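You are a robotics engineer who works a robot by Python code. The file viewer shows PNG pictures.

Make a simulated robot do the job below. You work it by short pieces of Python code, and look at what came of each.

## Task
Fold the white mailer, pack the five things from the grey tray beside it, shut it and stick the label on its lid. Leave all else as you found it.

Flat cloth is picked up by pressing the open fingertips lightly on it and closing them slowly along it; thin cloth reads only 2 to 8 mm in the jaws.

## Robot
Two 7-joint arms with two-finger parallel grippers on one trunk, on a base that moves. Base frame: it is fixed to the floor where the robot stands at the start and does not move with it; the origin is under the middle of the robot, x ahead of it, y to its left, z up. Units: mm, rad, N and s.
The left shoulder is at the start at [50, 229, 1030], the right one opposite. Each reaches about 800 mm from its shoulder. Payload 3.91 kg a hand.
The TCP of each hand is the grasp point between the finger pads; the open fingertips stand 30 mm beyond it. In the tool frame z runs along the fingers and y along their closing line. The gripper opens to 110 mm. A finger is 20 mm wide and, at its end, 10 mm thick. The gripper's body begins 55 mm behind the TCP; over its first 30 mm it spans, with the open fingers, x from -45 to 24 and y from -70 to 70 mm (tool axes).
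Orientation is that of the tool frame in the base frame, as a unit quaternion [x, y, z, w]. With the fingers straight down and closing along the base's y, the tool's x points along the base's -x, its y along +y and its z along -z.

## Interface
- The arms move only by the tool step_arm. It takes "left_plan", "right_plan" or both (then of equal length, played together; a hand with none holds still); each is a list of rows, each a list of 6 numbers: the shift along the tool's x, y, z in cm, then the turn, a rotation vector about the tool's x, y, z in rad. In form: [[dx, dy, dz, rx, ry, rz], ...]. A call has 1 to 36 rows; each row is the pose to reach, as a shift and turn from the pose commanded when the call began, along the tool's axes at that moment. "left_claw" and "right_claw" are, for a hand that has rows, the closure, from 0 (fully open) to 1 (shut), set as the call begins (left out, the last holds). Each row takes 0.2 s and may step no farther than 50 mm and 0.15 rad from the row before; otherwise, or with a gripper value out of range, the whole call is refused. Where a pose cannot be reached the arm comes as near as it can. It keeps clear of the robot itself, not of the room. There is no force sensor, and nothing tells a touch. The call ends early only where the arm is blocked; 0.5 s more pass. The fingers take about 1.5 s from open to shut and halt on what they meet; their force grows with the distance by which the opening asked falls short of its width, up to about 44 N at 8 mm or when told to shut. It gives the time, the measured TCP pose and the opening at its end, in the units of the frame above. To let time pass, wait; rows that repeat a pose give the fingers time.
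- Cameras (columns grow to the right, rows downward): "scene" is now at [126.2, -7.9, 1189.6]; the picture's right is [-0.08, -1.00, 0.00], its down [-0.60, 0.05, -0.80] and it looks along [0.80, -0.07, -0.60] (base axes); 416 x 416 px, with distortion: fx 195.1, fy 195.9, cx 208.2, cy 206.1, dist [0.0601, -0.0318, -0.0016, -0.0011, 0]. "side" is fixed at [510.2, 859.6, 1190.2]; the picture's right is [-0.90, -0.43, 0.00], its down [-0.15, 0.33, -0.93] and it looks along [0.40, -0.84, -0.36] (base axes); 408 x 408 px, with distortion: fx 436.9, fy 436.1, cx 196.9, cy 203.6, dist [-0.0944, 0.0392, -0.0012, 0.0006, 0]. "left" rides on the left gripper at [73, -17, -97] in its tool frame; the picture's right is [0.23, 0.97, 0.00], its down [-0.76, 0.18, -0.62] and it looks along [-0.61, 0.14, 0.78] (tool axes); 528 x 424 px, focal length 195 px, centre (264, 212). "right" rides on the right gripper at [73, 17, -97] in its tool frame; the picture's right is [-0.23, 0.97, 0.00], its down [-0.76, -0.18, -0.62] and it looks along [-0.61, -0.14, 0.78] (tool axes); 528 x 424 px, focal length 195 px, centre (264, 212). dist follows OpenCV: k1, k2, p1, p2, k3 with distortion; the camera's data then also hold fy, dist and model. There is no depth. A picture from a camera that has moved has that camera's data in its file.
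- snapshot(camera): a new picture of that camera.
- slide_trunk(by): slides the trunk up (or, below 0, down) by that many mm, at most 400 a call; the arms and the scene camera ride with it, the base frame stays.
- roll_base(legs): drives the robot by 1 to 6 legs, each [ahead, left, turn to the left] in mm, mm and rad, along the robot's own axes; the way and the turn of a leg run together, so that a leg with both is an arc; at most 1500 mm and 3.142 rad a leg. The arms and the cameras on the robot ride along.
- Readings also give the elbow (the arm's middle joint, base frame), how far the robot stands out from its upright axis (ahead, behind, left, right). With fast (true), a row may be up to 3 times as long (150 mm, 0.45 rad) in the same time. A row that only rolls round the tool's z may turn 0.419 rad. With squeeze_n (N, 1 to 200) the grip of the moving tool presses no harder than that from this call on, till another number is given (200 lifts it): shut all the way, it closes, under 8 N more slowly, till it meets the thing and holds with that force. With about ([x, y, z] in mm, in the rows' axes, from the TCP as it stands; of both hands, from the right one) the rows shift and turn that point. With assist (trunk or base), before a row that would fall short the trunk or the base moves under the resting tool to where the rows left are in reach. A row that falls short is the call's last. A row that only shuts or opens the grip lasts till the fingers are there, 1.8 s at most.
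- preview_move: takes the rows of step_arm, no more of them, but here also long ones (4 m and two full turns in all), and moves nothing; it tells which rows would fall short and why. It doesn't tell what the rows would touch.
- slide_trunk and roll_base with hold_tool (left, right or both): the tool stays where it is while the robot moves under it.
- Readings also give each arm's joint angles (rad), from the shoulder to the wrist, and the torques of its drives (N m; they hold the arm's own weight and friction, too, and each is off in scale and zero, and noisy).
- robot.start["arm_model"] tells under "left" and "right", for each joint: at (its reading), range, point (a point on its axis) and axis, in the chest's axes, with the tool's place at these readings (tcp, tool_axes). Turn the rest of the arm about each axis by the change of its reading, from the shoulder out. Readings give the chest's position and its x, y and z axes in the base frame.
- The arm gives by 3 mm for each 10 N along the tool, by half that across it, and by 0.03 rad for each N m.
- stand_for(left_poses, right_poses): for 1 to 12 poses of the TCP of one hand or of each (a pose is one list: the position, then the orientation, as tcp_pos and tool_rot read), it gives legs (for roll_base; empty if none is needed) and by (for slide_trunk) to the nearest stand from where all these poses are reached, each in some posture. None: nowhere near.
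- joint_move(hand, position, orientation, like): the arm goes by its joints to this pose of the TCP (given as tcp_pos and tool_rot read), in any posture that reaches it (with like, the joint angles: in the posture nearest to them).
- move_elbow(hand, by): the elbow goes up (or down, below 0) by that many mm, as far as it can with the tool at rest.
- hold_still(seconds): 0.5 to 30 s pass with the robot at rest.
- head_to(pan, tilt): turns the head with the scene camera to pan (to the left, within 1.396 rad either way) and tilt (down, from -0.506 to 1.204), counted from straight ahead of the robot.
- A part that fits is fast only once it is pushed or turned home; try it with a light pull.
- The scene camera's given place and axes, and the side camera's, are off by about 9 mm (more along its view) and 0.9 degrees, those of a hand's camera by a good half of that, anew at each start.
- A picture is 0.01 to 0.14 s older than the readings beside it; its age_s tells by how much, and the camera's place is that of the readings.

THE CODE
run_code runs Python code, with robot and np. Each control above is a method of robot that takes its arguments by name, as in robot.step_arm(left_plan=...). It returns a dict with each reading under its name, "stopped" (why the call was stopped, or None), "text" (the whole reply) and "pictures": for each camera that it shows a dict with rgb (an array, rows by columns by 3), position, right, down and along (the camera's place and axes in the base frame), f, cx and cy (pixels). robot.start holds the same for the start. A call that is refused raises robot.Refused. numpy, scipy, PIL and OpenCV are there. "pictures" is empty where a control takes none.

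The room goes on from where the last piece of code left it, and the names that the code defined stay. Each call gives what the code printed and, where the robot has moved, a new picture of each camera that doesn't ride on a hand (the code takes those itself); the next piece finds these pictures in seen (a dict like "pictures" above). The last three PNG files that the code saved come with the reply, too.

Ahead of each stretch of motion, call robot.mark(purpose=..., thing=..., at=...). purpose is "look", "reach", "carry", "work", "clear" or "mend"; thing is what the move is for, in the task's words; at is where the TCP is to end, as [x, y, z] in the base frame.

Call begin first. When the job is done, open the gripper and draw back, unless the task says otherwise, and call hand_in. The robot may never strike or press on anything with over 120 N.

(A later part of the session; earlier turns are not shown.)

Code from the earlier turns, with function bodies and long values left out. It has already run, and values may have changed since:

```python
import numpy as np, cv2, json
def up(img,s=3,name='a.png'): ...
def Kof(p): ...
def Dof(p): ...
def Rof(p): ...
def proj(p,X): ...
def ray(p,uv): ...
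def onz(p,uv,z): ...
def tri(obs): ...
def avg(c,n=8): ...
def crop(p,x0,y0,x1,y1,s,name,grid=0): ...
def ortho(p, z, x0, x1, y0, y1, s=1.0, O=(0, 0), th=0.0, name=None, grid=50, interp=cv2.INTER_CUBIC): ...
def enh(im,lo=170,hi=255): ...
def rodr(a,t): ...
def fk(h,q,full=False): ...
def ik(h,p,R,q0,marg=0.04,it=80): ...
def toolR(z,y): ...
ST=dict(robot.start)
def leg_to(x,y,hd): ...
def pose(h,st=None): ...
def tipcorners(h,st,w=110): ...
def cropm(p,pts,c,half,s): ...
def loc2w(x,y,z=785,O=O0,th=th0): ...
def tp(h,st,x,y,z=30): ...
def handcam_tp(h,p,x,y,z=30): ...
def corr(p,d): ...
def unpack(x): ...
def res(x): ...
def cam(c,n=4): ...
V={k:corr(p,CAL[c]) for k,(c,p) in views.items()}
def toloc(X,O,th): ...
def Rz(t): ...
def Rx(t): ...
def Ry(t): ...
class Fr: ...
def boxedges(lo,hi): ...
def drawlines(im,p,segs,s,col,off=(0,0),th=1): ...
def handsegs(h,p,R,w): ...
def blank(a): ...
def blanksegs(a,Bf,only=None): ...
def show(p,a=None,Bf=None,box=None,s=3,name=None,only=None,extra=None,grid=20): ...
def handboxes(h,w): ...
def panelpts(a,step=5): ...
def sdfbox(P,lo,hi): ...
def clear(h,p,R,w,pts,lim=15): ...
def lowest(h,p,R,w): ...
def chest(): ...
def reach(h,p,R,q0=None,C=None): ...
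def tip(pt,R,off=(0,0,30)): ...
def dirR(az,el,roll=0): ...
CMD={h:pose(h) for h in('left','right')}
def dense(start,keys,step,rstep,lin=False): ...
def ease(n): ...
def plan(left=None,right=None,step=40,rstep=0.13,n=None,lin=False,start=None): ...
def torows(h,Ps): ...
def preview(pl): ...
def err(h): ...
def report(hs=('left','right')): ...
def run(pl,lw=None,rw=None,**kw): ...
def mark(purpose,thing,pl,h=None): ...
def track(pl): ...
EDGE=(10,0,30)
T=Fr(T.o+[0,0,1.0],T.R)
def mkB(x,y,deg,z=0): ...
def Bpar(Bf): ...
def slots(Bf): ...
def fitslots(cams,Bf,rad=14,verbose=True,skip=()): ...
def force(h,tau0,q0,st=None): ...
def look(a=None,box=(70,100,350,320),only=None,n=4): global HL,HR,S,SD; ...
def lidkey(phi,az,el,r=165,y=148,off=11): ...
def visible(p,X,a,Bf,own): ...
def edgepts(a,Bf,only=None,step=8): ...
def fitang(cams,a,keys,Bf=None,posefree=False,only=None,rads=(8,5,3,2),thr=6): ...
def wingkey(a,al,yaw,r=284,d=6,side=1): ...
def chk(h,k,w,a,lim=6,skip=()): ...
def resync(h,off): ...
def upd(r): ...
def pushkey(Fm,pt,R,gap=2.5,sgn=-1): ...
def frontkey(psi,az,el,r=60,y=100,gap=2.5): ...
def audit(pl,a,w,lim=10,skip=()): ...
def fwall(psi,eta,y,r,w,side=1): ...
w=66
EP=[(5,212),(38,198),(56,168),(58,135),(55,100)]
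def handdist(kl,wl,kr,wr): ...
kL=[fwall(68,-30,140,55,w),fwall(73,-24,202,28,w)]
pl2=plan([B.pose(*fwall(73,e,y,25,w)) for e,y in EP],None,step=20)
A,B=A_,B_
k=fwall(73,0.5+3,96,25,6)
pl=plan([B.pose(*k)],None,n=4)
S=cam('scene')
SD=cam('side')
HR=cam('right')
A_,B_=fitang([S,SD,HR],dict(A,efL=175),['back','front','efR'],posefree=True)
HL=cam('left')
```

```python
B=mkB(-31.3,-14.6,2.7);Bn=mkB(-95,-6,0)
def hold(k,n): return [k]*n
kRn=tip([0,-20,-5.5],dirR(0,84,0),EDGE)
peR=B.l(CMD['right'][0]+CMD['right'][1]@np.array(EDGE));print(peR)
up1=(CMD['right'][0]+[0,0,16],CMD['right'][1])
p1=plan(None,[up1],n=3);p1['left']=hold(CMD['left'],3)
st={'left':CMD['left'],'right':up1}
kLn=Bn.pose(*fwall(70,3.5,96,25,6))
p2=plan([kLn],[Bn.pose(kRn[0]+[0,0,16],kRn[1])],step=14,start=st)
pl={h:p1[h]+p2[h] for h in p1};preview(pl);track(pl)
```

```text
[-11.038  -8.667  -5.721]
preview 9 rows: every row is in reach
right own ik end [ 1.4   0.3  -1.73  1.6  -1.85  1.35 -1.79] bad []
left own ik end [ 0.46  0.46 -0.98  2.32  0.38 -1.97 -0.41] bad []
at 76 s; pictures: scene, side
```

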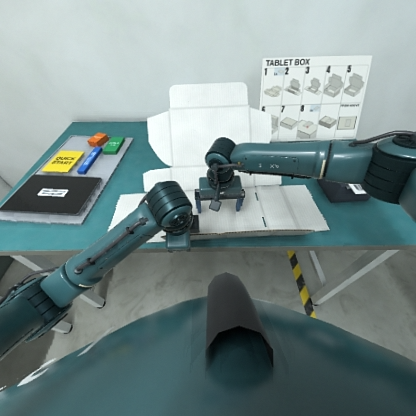

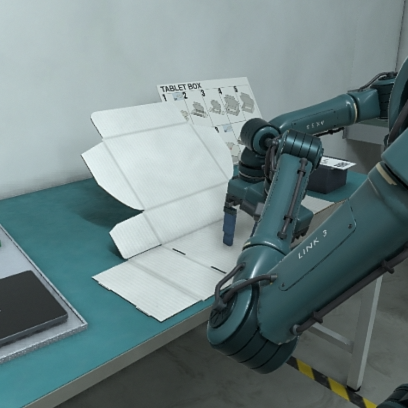

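```python
mark('clear','white mailer',p1,'right');run(p1,lw=0,squeeze_n=22)
if ST['left_width']<12:
    mark('carry','white mailer',p2,'left');run(p2);B=Bn
    S=cam('scene');SD=cam('side');HL=cam('left');HR=cam('right')
    A,B=fitang([S,SD,HR],dict(A,efL=178,front=70),['back','front'],posefree=True)
look(A)
```

```text
>> ["left joints allow a turn about the tool's z of: [3.491, -3.665]", "right joints allow a turn about the tool's z of: [5.411, -0.873]"]
right tip(B) [-0.1 -9.1  9.5] err [ 1.2 -0.4 -1.9] [0.    0.003 0.005] w 110.2 q [ 1.4   0.22 -1.7   1.34 -1.79  1.32 -2.03] elb [-172. -261.  296.]
left tip(B) [-104.4   94.8   25.1] err [ 0.3 -0.8  1.1] [ 0.001 -0.001  0.005] w 10.7 q [ 0.55  0.33 -0.88  2.07  0.43 -1.96 -0.49] elb [-279.  344.  101.]
>> ["left joints allow a turn about the tool's z of: [3.84, -3.491]", "right joints allow a turn about the tool's z of: [5.411, -1.222]"]
left tip(B) [-165.8  112.    24.9] err [-0.1 -0.5  1.2] [-0.004 -0.002  0.004] w 10.5 q [ 0.43  0.44 -0.95  2.32  0.35 -1.98 -0.43] elb [-314.  374.   92.]
right tip(B) [-52.2  -9.7  11.2] err [ 2.1 -0.8 -0.4] [ 0.004 -0.001  0.004] w 110.2 q [ 1.4   0.3  -1.73  1.6  -1.85  1.35 -1.8 ] elb [-180. -285.  293.]
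{'back': '36.2±0.1', 'front': '71.8±0.4', 'x': '-100.1±0.4', 'y': '-6.3±0.3', 'th': '-0.5±0.1'} n [219, 153, 14] mad 0.24
at 79 s; pictures: scene, side, a.png, hands.png, side.png
```

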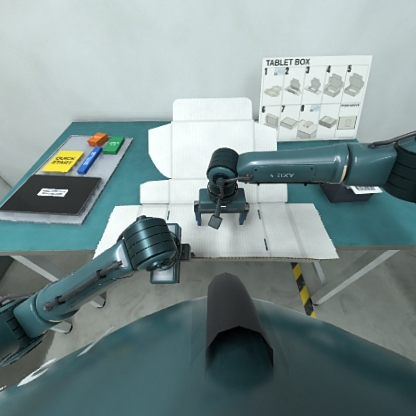

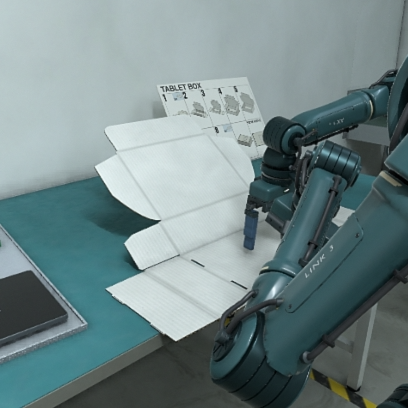

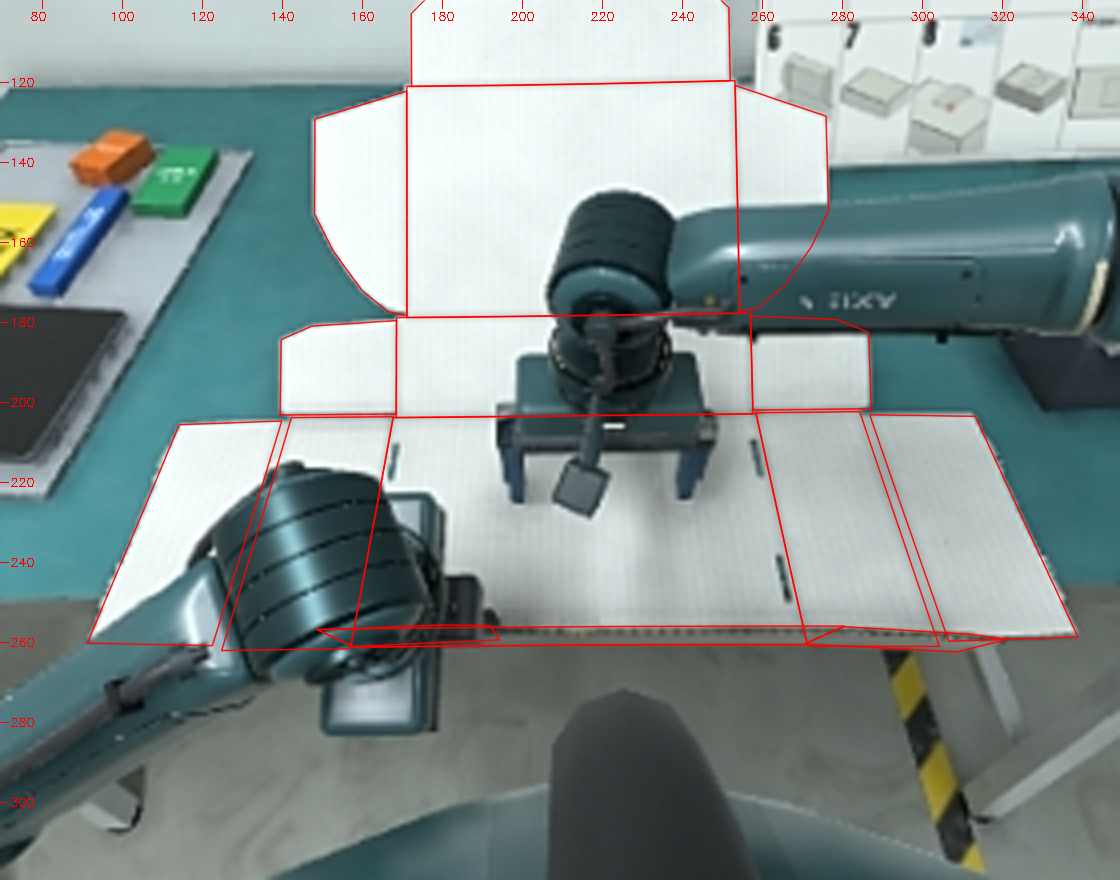

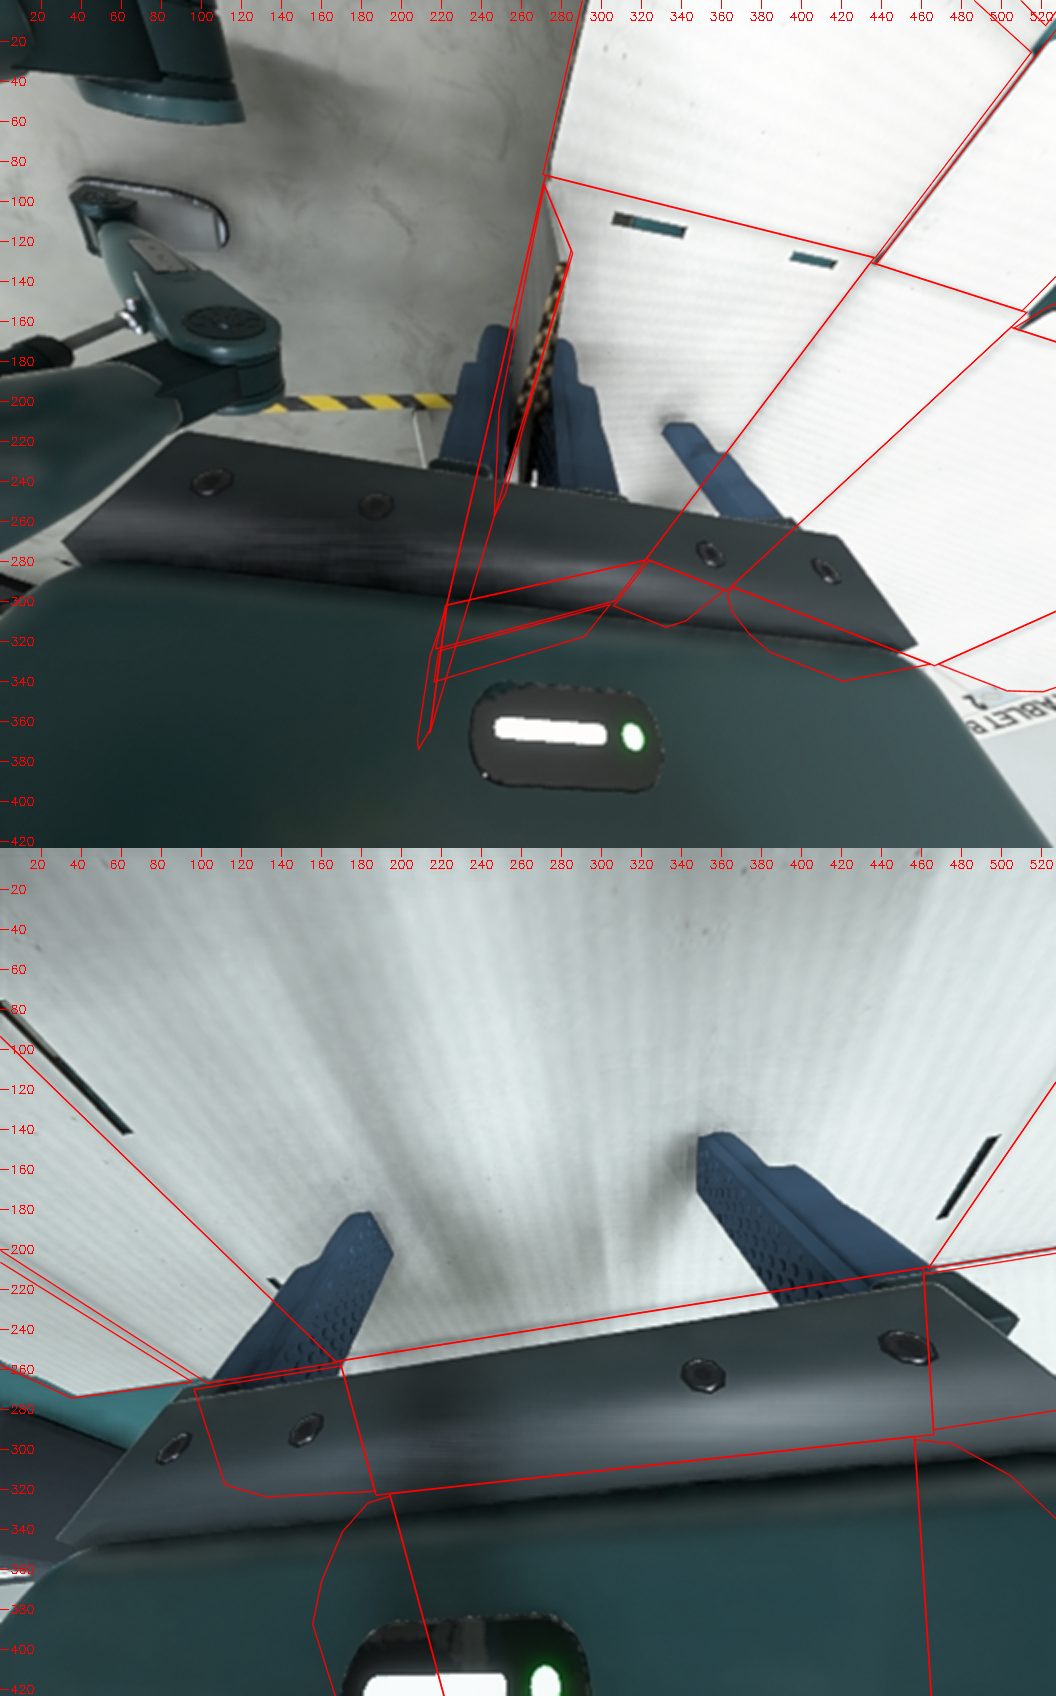

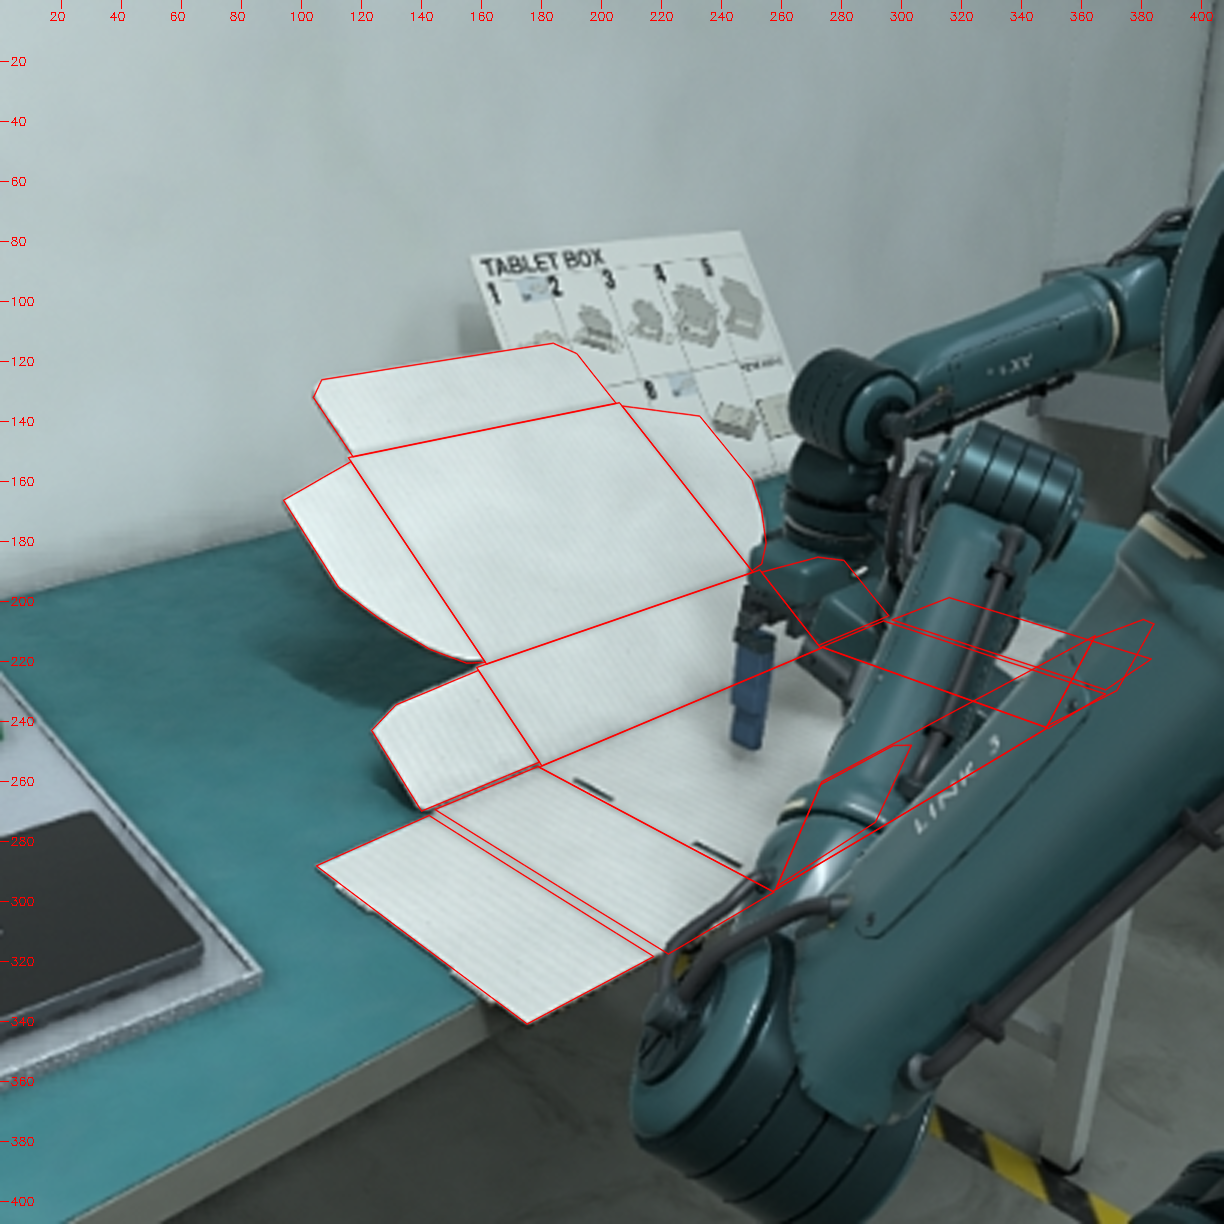

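```python
# tablet corners: right front and right back, seen by side (D0) and scene (S1)
for a,b in [((200/3-.33,937/3-.33),(74,219.2)),((93/3-.33,811/3-.33),(98.5,181.7))]:
    X,e=tri([(V['D0'],a),(V['S1'],b)]);print('tablet',T.l(X).round(1),np.round(e,1))
X,e=tri([(V['D0'],(261/3-.33,968/3-.33)),(V['S1'],(77.8,229.3))]);print('tray',T.l(X).round(1),e)
for a,b in [((976/3-.33,581/3-.33),(333.7,207.8)),((881/3-.33,484/3-.33),(328,168)),((1069/3-.33,491/3-.33),(386.8,197.8)),((1030/3-.33,510/3-.33),(359.3,199.5))]:
    X,e=tri([(V['D0'],a),(V['S1'],b)]);print('dispenser/label',T.l(X).round(1),np.round(e,1))
A.update(efL=90,efR=-2,front=72)
def earkey(a,name,eps,az,el,roll,r=52,s=62,gap=3):
    b=dict(a);b[name]=eps;sx=1 if name[1]=='b' else -1;sy=1 if name[2]=='L' else -1
    return pushkey(blank(b)[name][1],(sx*(99+r),sy*(145.5+s)),dirR(az,el,roll),gap)
ES=[(-4,-72,23,62,76),(15,-72,23,58,70),(45,-72,25,54,64),(80,-72,30,50,62),(110,-70,38,48,62),(140,-68,46,46,62),(167,-66,52,44,62)]
q=np.array([0.8,0.6,-0.9,1.1,2.1,-0.9,1.7])
for e_,az,el,r_,s_ in ES:
    k=earkey(A,'ebL',e_,az,el,180,r_,s_);q,e=reach('left',*B.pose(*k),q0=q);a=dict(A,ebL=max(e_,0))
    print(e_,(k[0]+30*k[1][:,2]).round(),q.round(2),round(e,3),chk('left',k,0,a,10),lowest('left',*k,0)['wrist'],handdist(B.pose(*k),0,B.pose(*kRn),110))
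```

```text
tablet [-45.  404.2  15.3] [0.4 0.4]
tablet [117.1 390.6  14.3] [0.4 0.4]
tray [-73.3 387.2   3.7] [0.19272235429041826, 0.19272235429027532]
dispenser/label [  -3.2 -384.    -1.9] [1. 1.]
dispenser/label [ 103.7 -377.7   68.5] [1. 1.]
dispenser/label [ -34.1 -478.5   72.2] [0.3 0.3]
dispenser/label [ -34.7 -407.2   68.5] [0.1 0.1]
-4 [161. 220.  20.] [ 0.84  0.62 -0.83  0.78  2.21 -1.19  1.47] 0.0 (('f+', 11.2), [(-2.0, 'ebL', 'F+'), (-1.5, 'ebL', 'f+'), (2.8, 'ebL', 'F-'), (2.8, 'ebL', 'f-')]) 48.4 (212.4, 'f+', 'F+')
15 [145. 217.  36.] [ 0.79  0.7  -0.82  0.97  2.21 -1.13  1.56] 0.0 (('f+', 26.7), [(-2.8, 'ebL', 'F+'), (-1.3, 'ebL', 'f+'), (2.7, 'ebL', 'F-'), (3.6, 'ebL', 'f-')]) 63.9 (198.2, 'f+', 'rail')
45 [123. 203.  59.] [ 0.76  0.81 -0.84  1.22  2.18 -1.03  1.71] 0.0 (('f+', 49.9), [(3.5, 'ebL', 'f+'), (6.5, 'ebL', 'F+'), (9.5, 'ebL', 'f-')]) 93.3 (170.6, 'f+', 'rail')
80 [105. 169.  77.] [ 0.81  0.87 -0.93  1.44  2.05 -0.92  1.95] 0.001 (('f+', 68.4), [(3.8, 'ebL', 'f+'), (7.5, 'ebL', 'f-')]) 127.2 (131.3, 'f+', 'rail')
110 [102. 132.  78.] [ 0.94  0.85 -1.08  1.56  1.81 -0.85  2.27] 0.0 (('f+', 69.7), [(3.2, 'ebL', 'f+'), (4.7, 'ebL', 'f-')]) 152.1 (99.8, 'f+', 'rail')
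140 [110. 102.  63.] [ 1.05  0.75 -1.21  1.54  1.61 -0.88  2.52] 0.001 (('f+', 56.1), [(3.4, 'ebL', 'f-'), (4.9, 'ebL', 'f+')]) 160.6 (83.4, 'rail', 'rail')
167 [121.  87.  44.] [ 1.1   0.65 -1.28  1.47  1.5  -0.92  2.65] 0.0 (('f+', 38.0), [(3.7, 'ebL', 'f-'), (7.4, 'ebL', 'f+')]) 157.6 (62.6, 'rail', 'rail')
at 79 s; pictures: none, as the robot has not moved
```

```python
kRn=tip([6,-22,-4.5],dirR(0,84,0),EDGE)
k0=(B.l(CMD['left'][0]),B.R.T@CMD['left'][1]);u=-k0[1][:,2];n_=k0[1][:,1]
kL=[B.pose(k0[0]+8*n_+4*u,k0[1])+(4,),B.pose(k0[0]+16*n_+40*u,k0[1])+(20,),B.pose(k0[0]+20*n_+78*u+[0,10,0],k0[1])+(25,)]
pl=plan(kL,[B.pose(kRn[0]+[0,0,6],kRn[1])+(5,),B.pose(*kRn)+(3,)]);preview(pl)
mark('clear','left front ear of the white mailer',pl,'left');run(pl,lw=50,squeeze_n=200)
kL=[tip([-20,240,135],dirR(-78,58,-60)),tip([90,285,70],dirR(-72,36,-135)),tip([140,272,18],dirR(-72,23,180))+(25,)]
pl=plan([B.pose(*k[:2])+k[2:] for k in kL],None);audit(pl,A,30,12);preview(pl)
S=cam('scene');SD=cam('side');HL=cam('left');HR=cam('right')
for e0 in(70,85,100):
    A_,B_=fitang([S,SD,HL,HR],dict(A,efL=e0),['back','front','efL'],posefree=True)
look(None)
```

```text
preview 7 rows: every row is in reach
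>> ["left joints allow a turn about the tool's z of: [3.316, -2.967]", "right joints allow a turn about the tool's z of: [5.411, -1.222]"]
left tip(B) [-110.3  104.   104.6] err [ 0.4 -1.4  0.8] [-0.001  0.002  0.003] w 49.8 q [ 0.93  0.57 -1.14  2.45  0.87 -2.01 -0.04] elb [-173.  381.  194.]
right tip(B) [ 18.8 -20.5   1.6] err [2.9 1.5 5. ] [-0.    -0.001  0.006] w 110.2 q [ 1.38  0.3  -1.74  1.58 -1.86  1.33 -1.8 ] elb [ -94. -302.  288.]
preview 30 rows: every row is in reach
{'back': '36.1±0.1', 'front': '72.6±0.3', 'efL': '71.3±1.3', 'x': '-100.5±0.4', 'y': '-7.2±0.4', 'th': '0.2±0.1'} n [201, 101, 86, 4] mad 0.45
{'back': '36.0±0.1', 'front': '72.6±0.3', 'efL': '84.4±0.4', 'x': '-100.5±0.4', 'y': '-7.2±0.4', 'th': '0.2±0.1'} n [201, 100, 95, 4] mad 0.41
{'back': '36.0±0.1', 'front': '72.3±0.3', 'efL': '98.6±0.3', 'x': '-100.2±0.3', 'y': '-7.8±0.3', 'th': '0.3±0.1'} n [201, 100, 113, 4] mad 0.4
at 81 s; pictures: scene, side, a.png, hands.png, side.png
```

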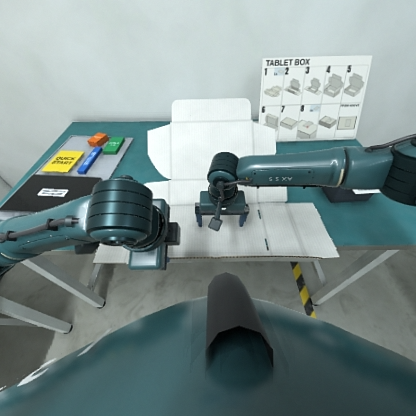

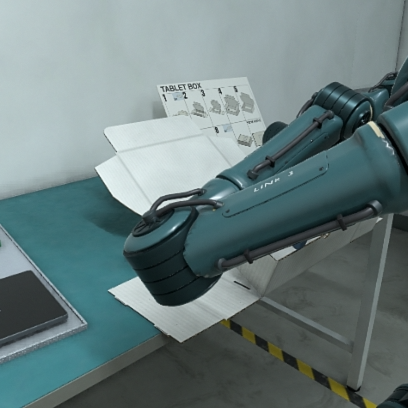

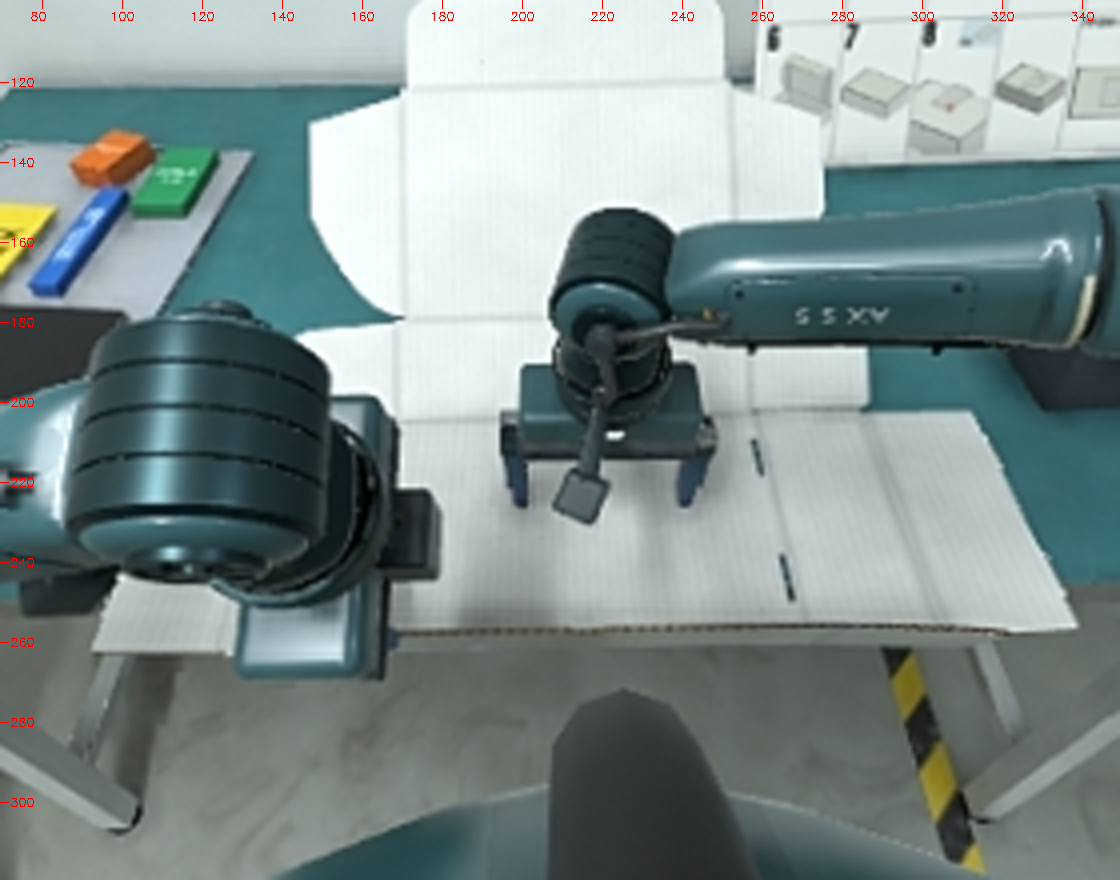

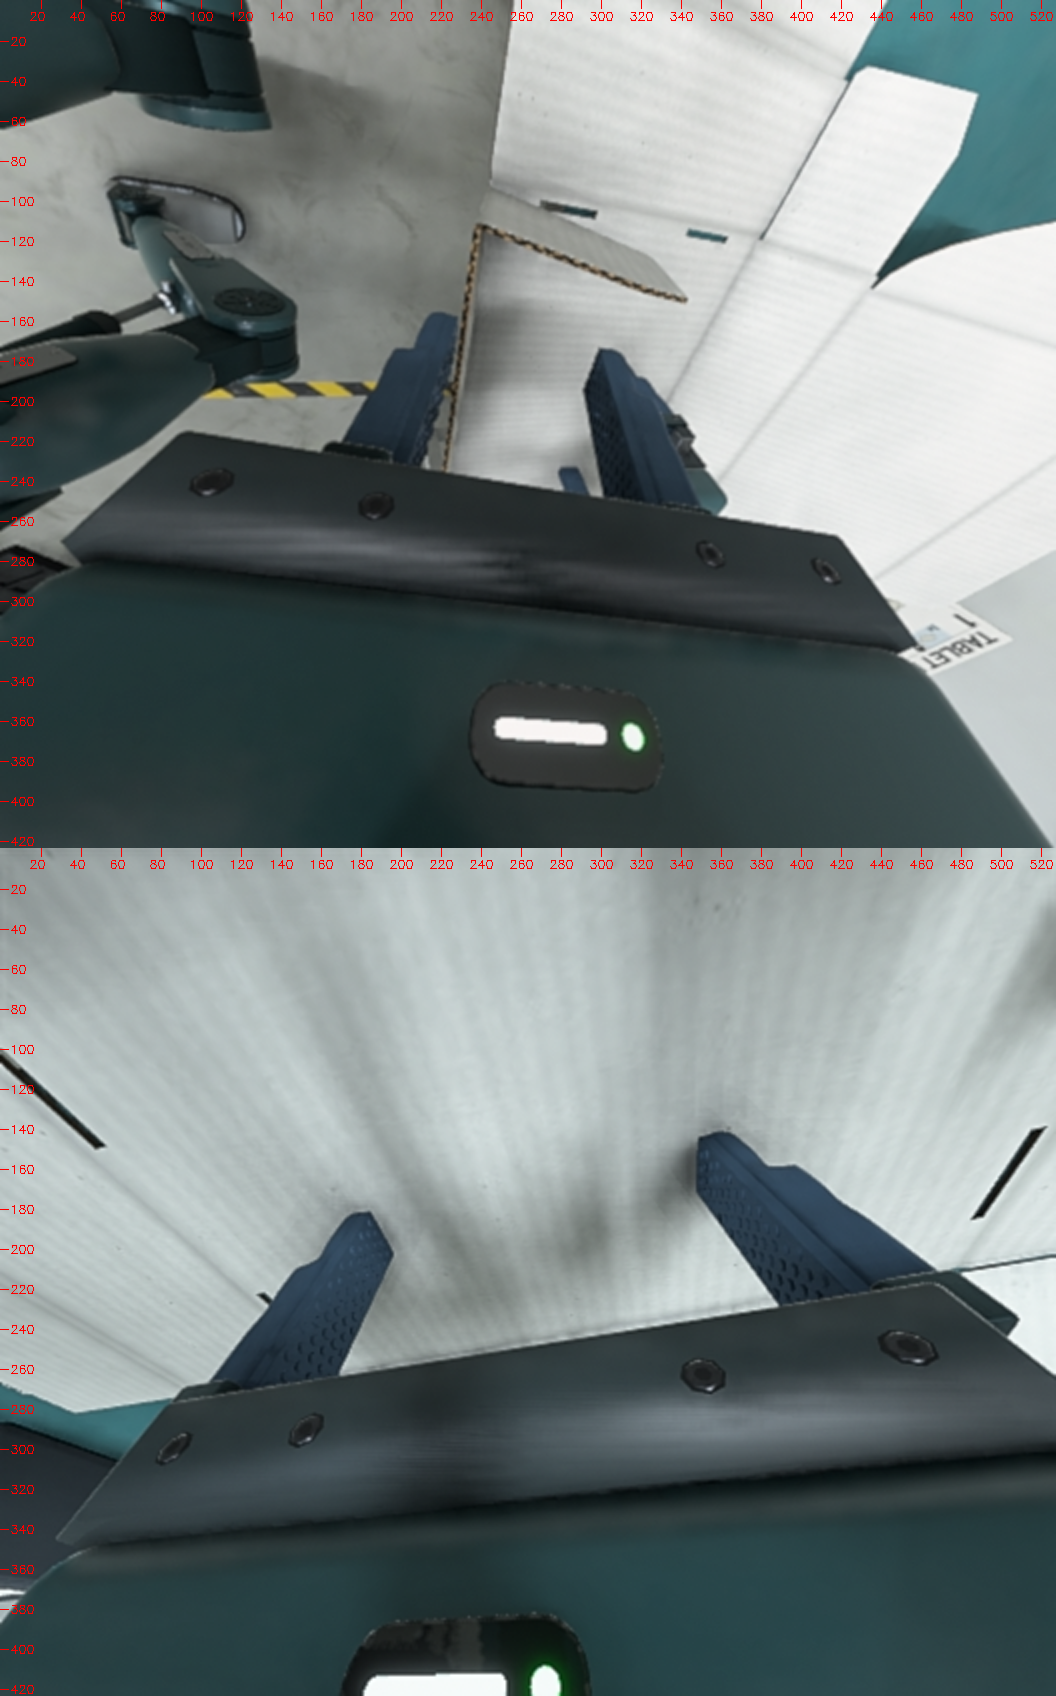

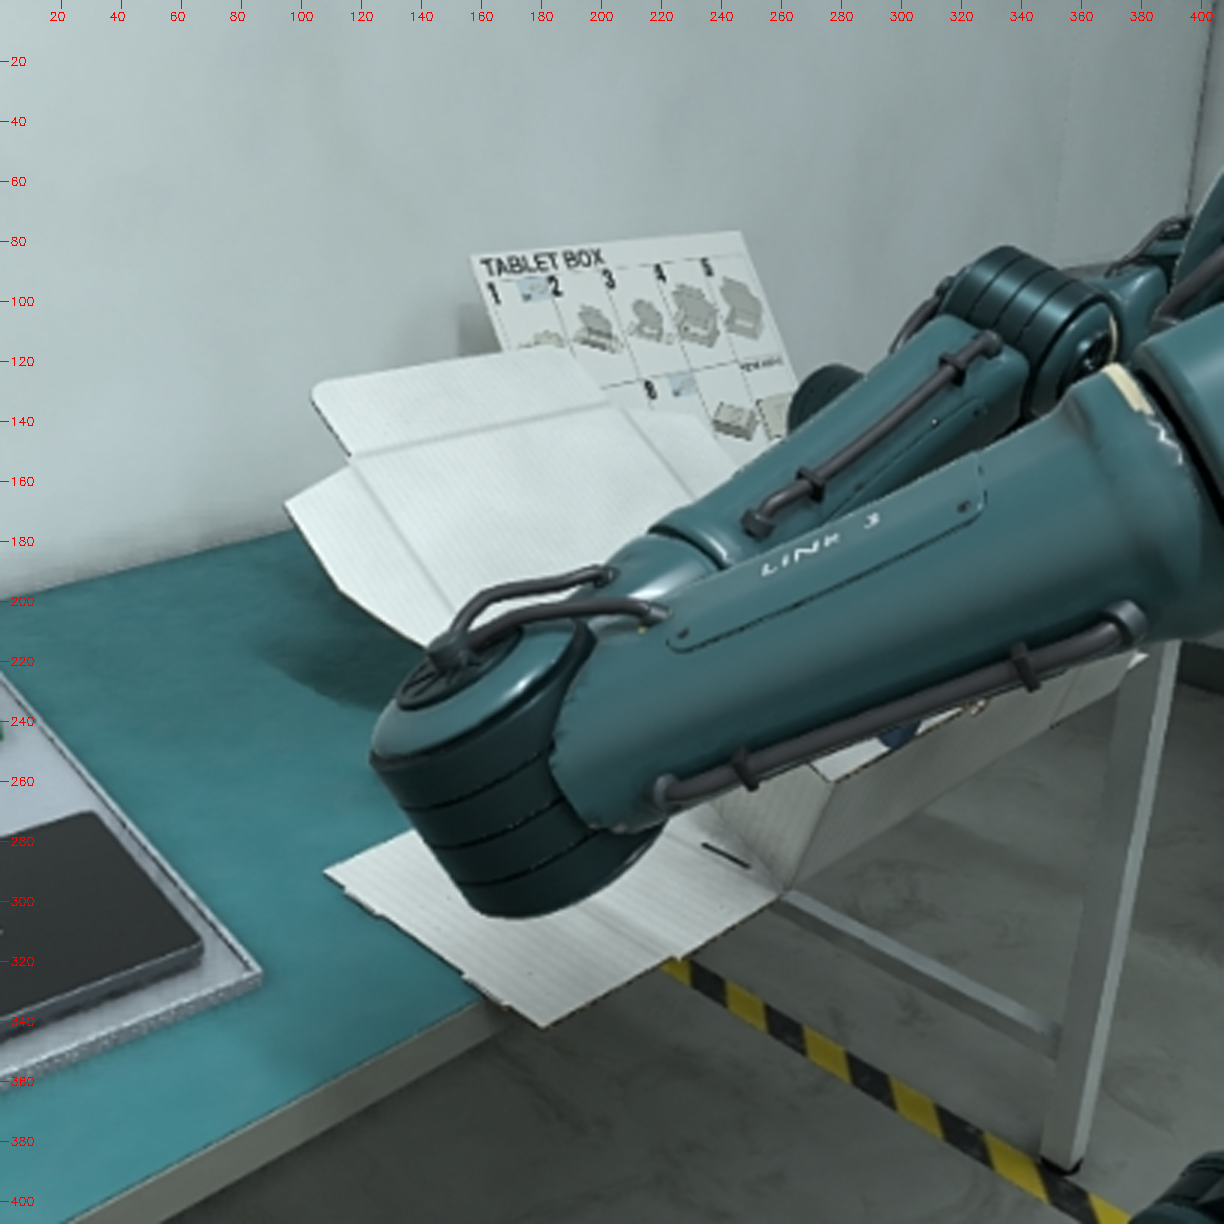

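```python
print(A); print(A_); print(Bpar if not callable(Bpar) else Bpar(B))
```

```text
{'back': np.float64(36.233739080972285), 'lid': np.float64(-0.30121684949875877), 'wL': np.float64(7.6691158715331165), 'front': 72, 'efL': 90, 'efR': -2}
{'back': np.float64(36.016667143509395), 'lid': np.float64(-0.30121684949875877), 'wL': np.float64(7.6691158715331165), 'front': np.float64(72.32411642962121), 'efL': np.float64(98.57060662957794), 'efR': -2}
[-100.052   -6.324   -0.487]
at 81 s; pictures: none, as the robot has not moved
```

```python
look(A_)
```

```text
at 81 s; pictures: a.png, hands.png, side.png
```

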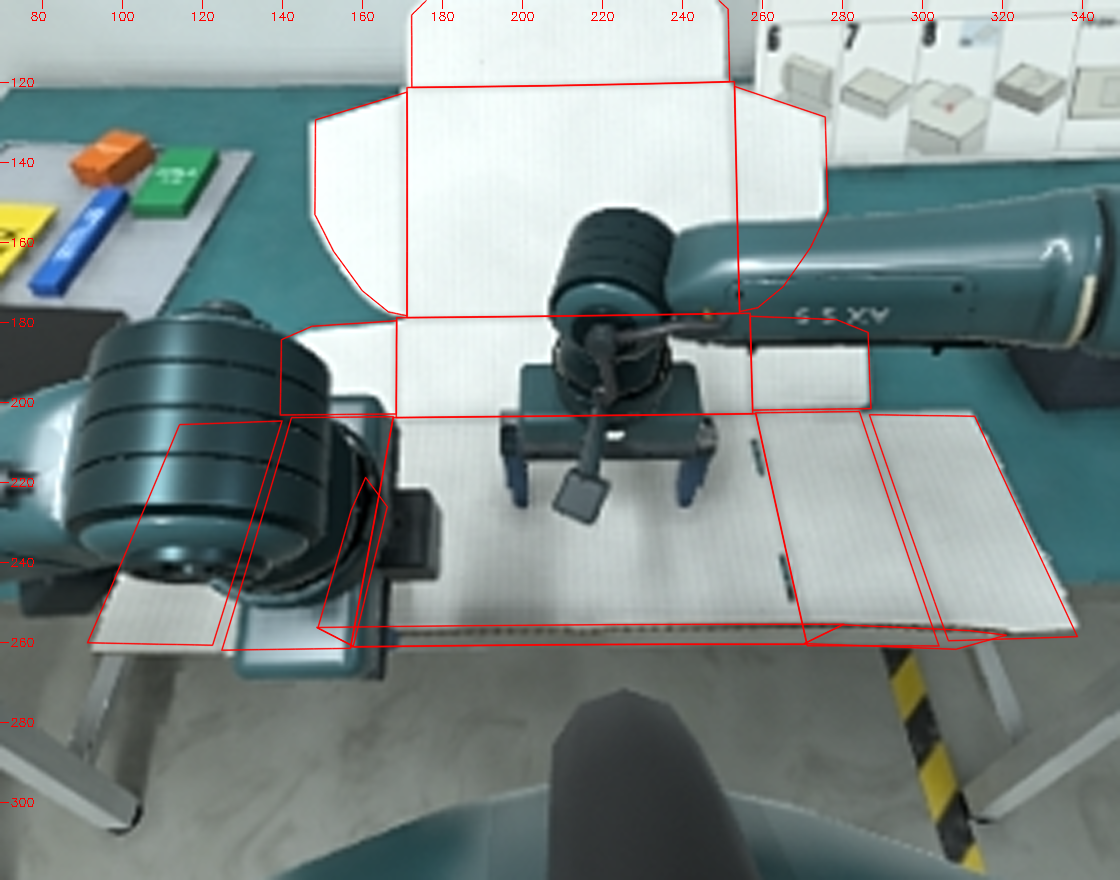

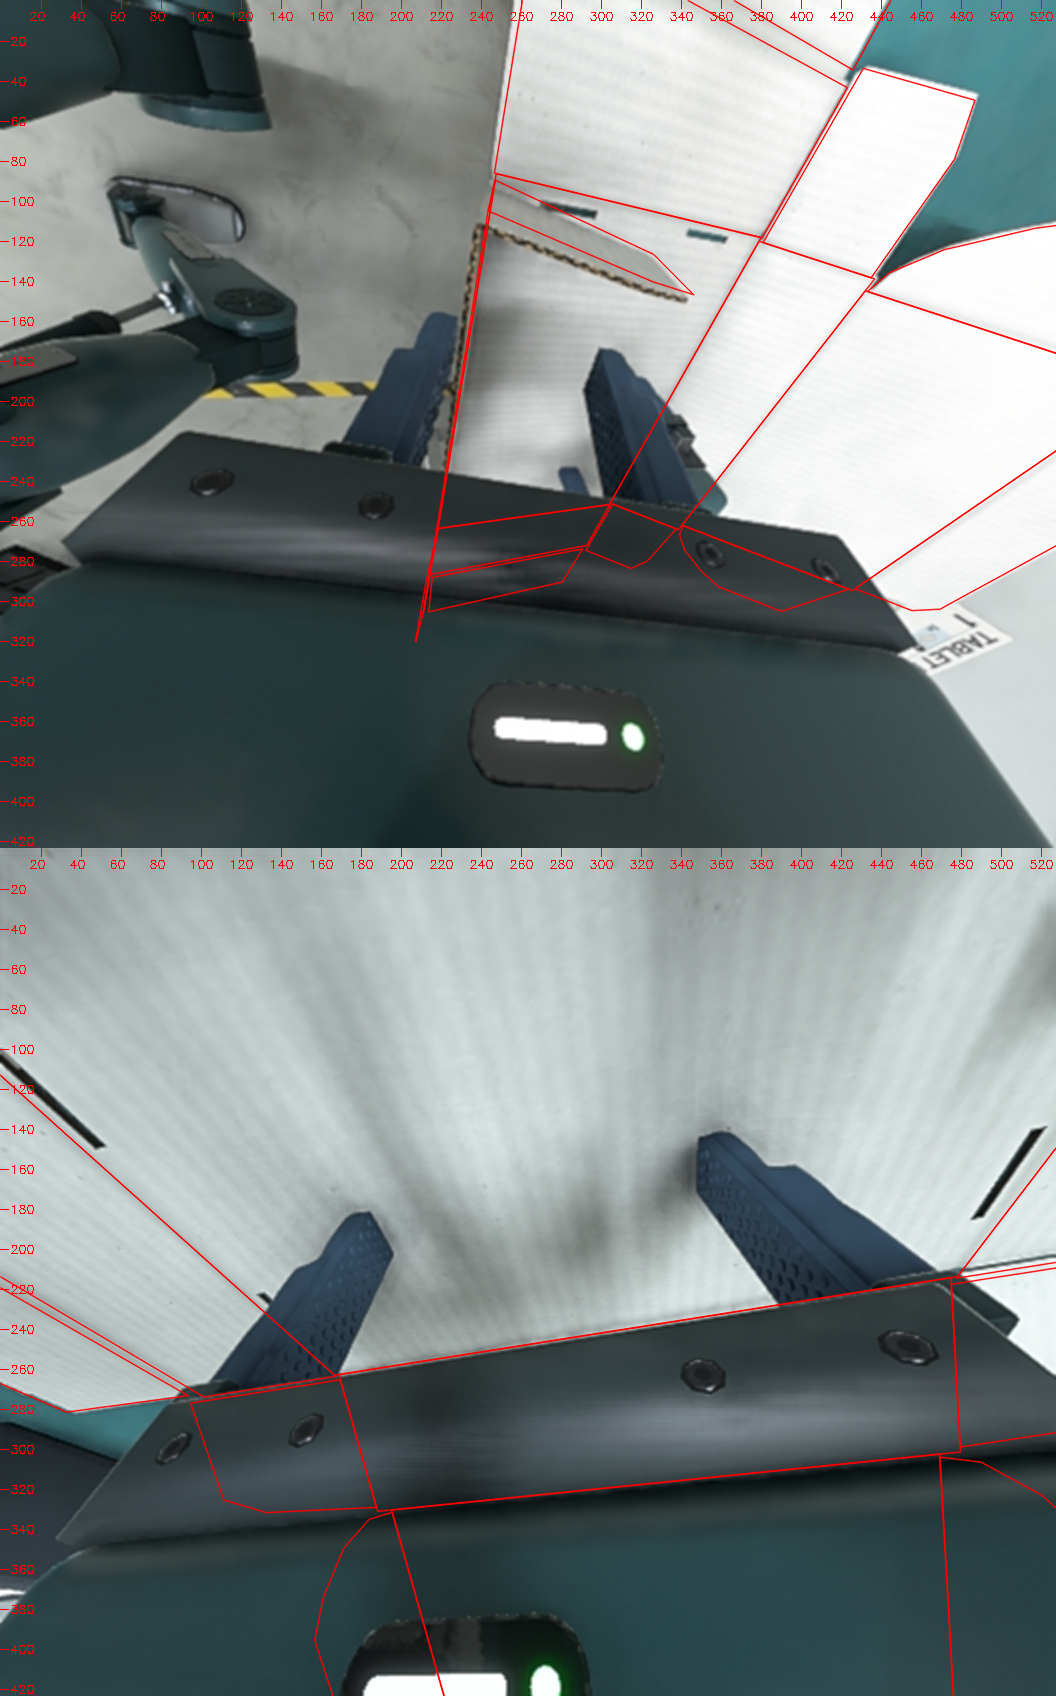

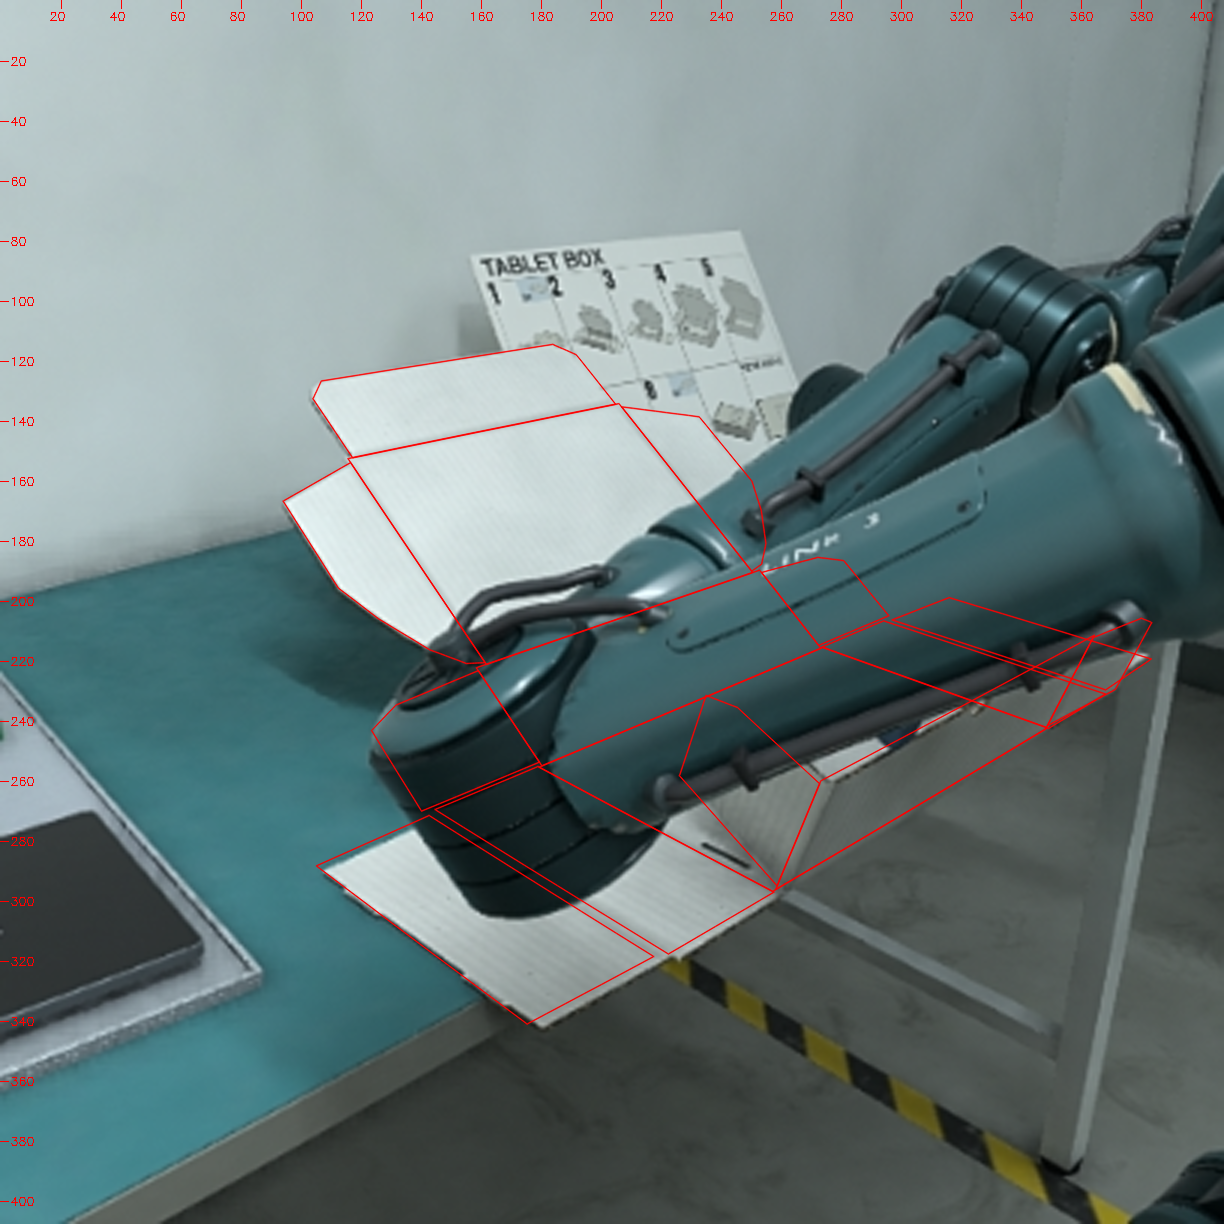

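```python
A=dict(A_);B=mkB(-100.3,-7.3,0.2)
for i in range(0,len(pl['left']),3):
    p,R=pl['left'][i];print(i,B.l(p+30*R[:,2]).round(),(B.R.T@R[:,2]).round(2),(B.R.T@R[:,0]).round(2))
print(B.l(pl['left'][-1][0]+30*pl['left'][-1][1][:,2]).round())
audit(pl,A,20)
preview(pl)
print(ES)
```

```text
0 [-106.  115.  107.] [ 0.32 -0.02 -0.95] [-0.05  1.   -0.03]
3 [-83. 160. 123.] [ 0.2  -0.13 -0.97] [-0.35  0.92 -0.2 ]
6 [-59. 198. 131.] [ 0.12 -0.28 -0.95] [-0.63  0.72 -0.29]
9 [-33. 228. 135.] [ 0.09 -0.43 -0.9 ] [-0.84  0.44 -0.3 ]
12 [ -6. 248. 134.] [ 0.09 -0.55 -0.83] [-0.97  0.13 -0.2 ]
15 [ 23. 264. 122.] [ 0.1  -0.64 -0.76] [-0.99 -0.16  0.01]
18 [ 54. 277. 101.] [ 0.14 -0.72 -0.68] [-0.88 -0.41  0.26]
21 [ 84. 284.  78.] [ 0.21 -0.76 -0.61] [-0.65 -0.57  0.49]
24 [110. 284.  56.] [ 0.23 -0.81 -0.53] [-0.37 -0.58  0.73]
27 [133. 277.  31.] [ 0.25 -0.86 -0.44] [-0.05 -0.46  0.89]
[144. 271.  18.]
preview 30 rows: every row is in reach
[(-4, -72, 23, 62, 76), (15, -72, 23, 58, 70), (45, -72, 25, 54, 64), (80, -72, 30, 50, 62), (110, -70, 38, 48, 62), (140, -68, 46, 46, 62), (167, -66, 52, 44, 62)]
at 81 s; pictures: scene, side
```

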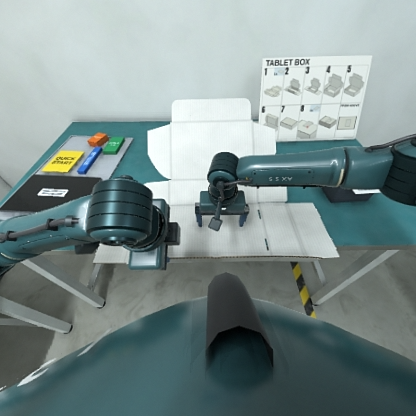

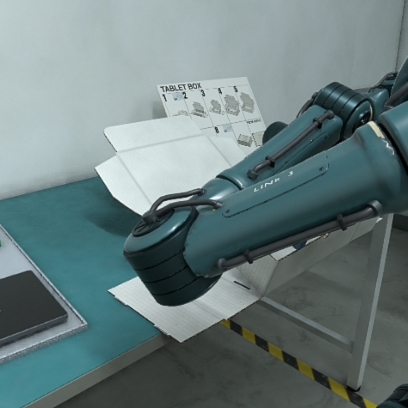

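```python
mark('reach','left back ear of the mailer',pl,'left')
run(pl,lw=0)
look(A)
A_,B_=fitang([S,HL,SD],A,['back','lid','wL','front','efL','ebL'],B,True)
```

```text
>> ["left joints allow a turn about the tool's z of: [4.363, -1.571]"]
left tip(B) [143.1 270.6  18.8] err [-0.3 -0.7  0.7] [-0.003 -0.001 -0.001] w 0.3 q [ 0.76  0.65 -0.6   0.77  2.08 -1.33  1.46] elb [-205.  412.  174.]
{'back': '37.9±0.4', 'lid': '-3.0±0.5', 'wL': '6.7±0.7', 'front': '71.7±0.3', 'efL': '98.3±0.7', 'ebL': '-0.3±0.3', 'x': '-99.8±0.2', 'y': '-8.6±0.4', 'th': '0.4±0.1'} n [334, 135, 72] mad 0.26
at 87 s; pictures: scene, side, a.png, hands.png, side.png
```

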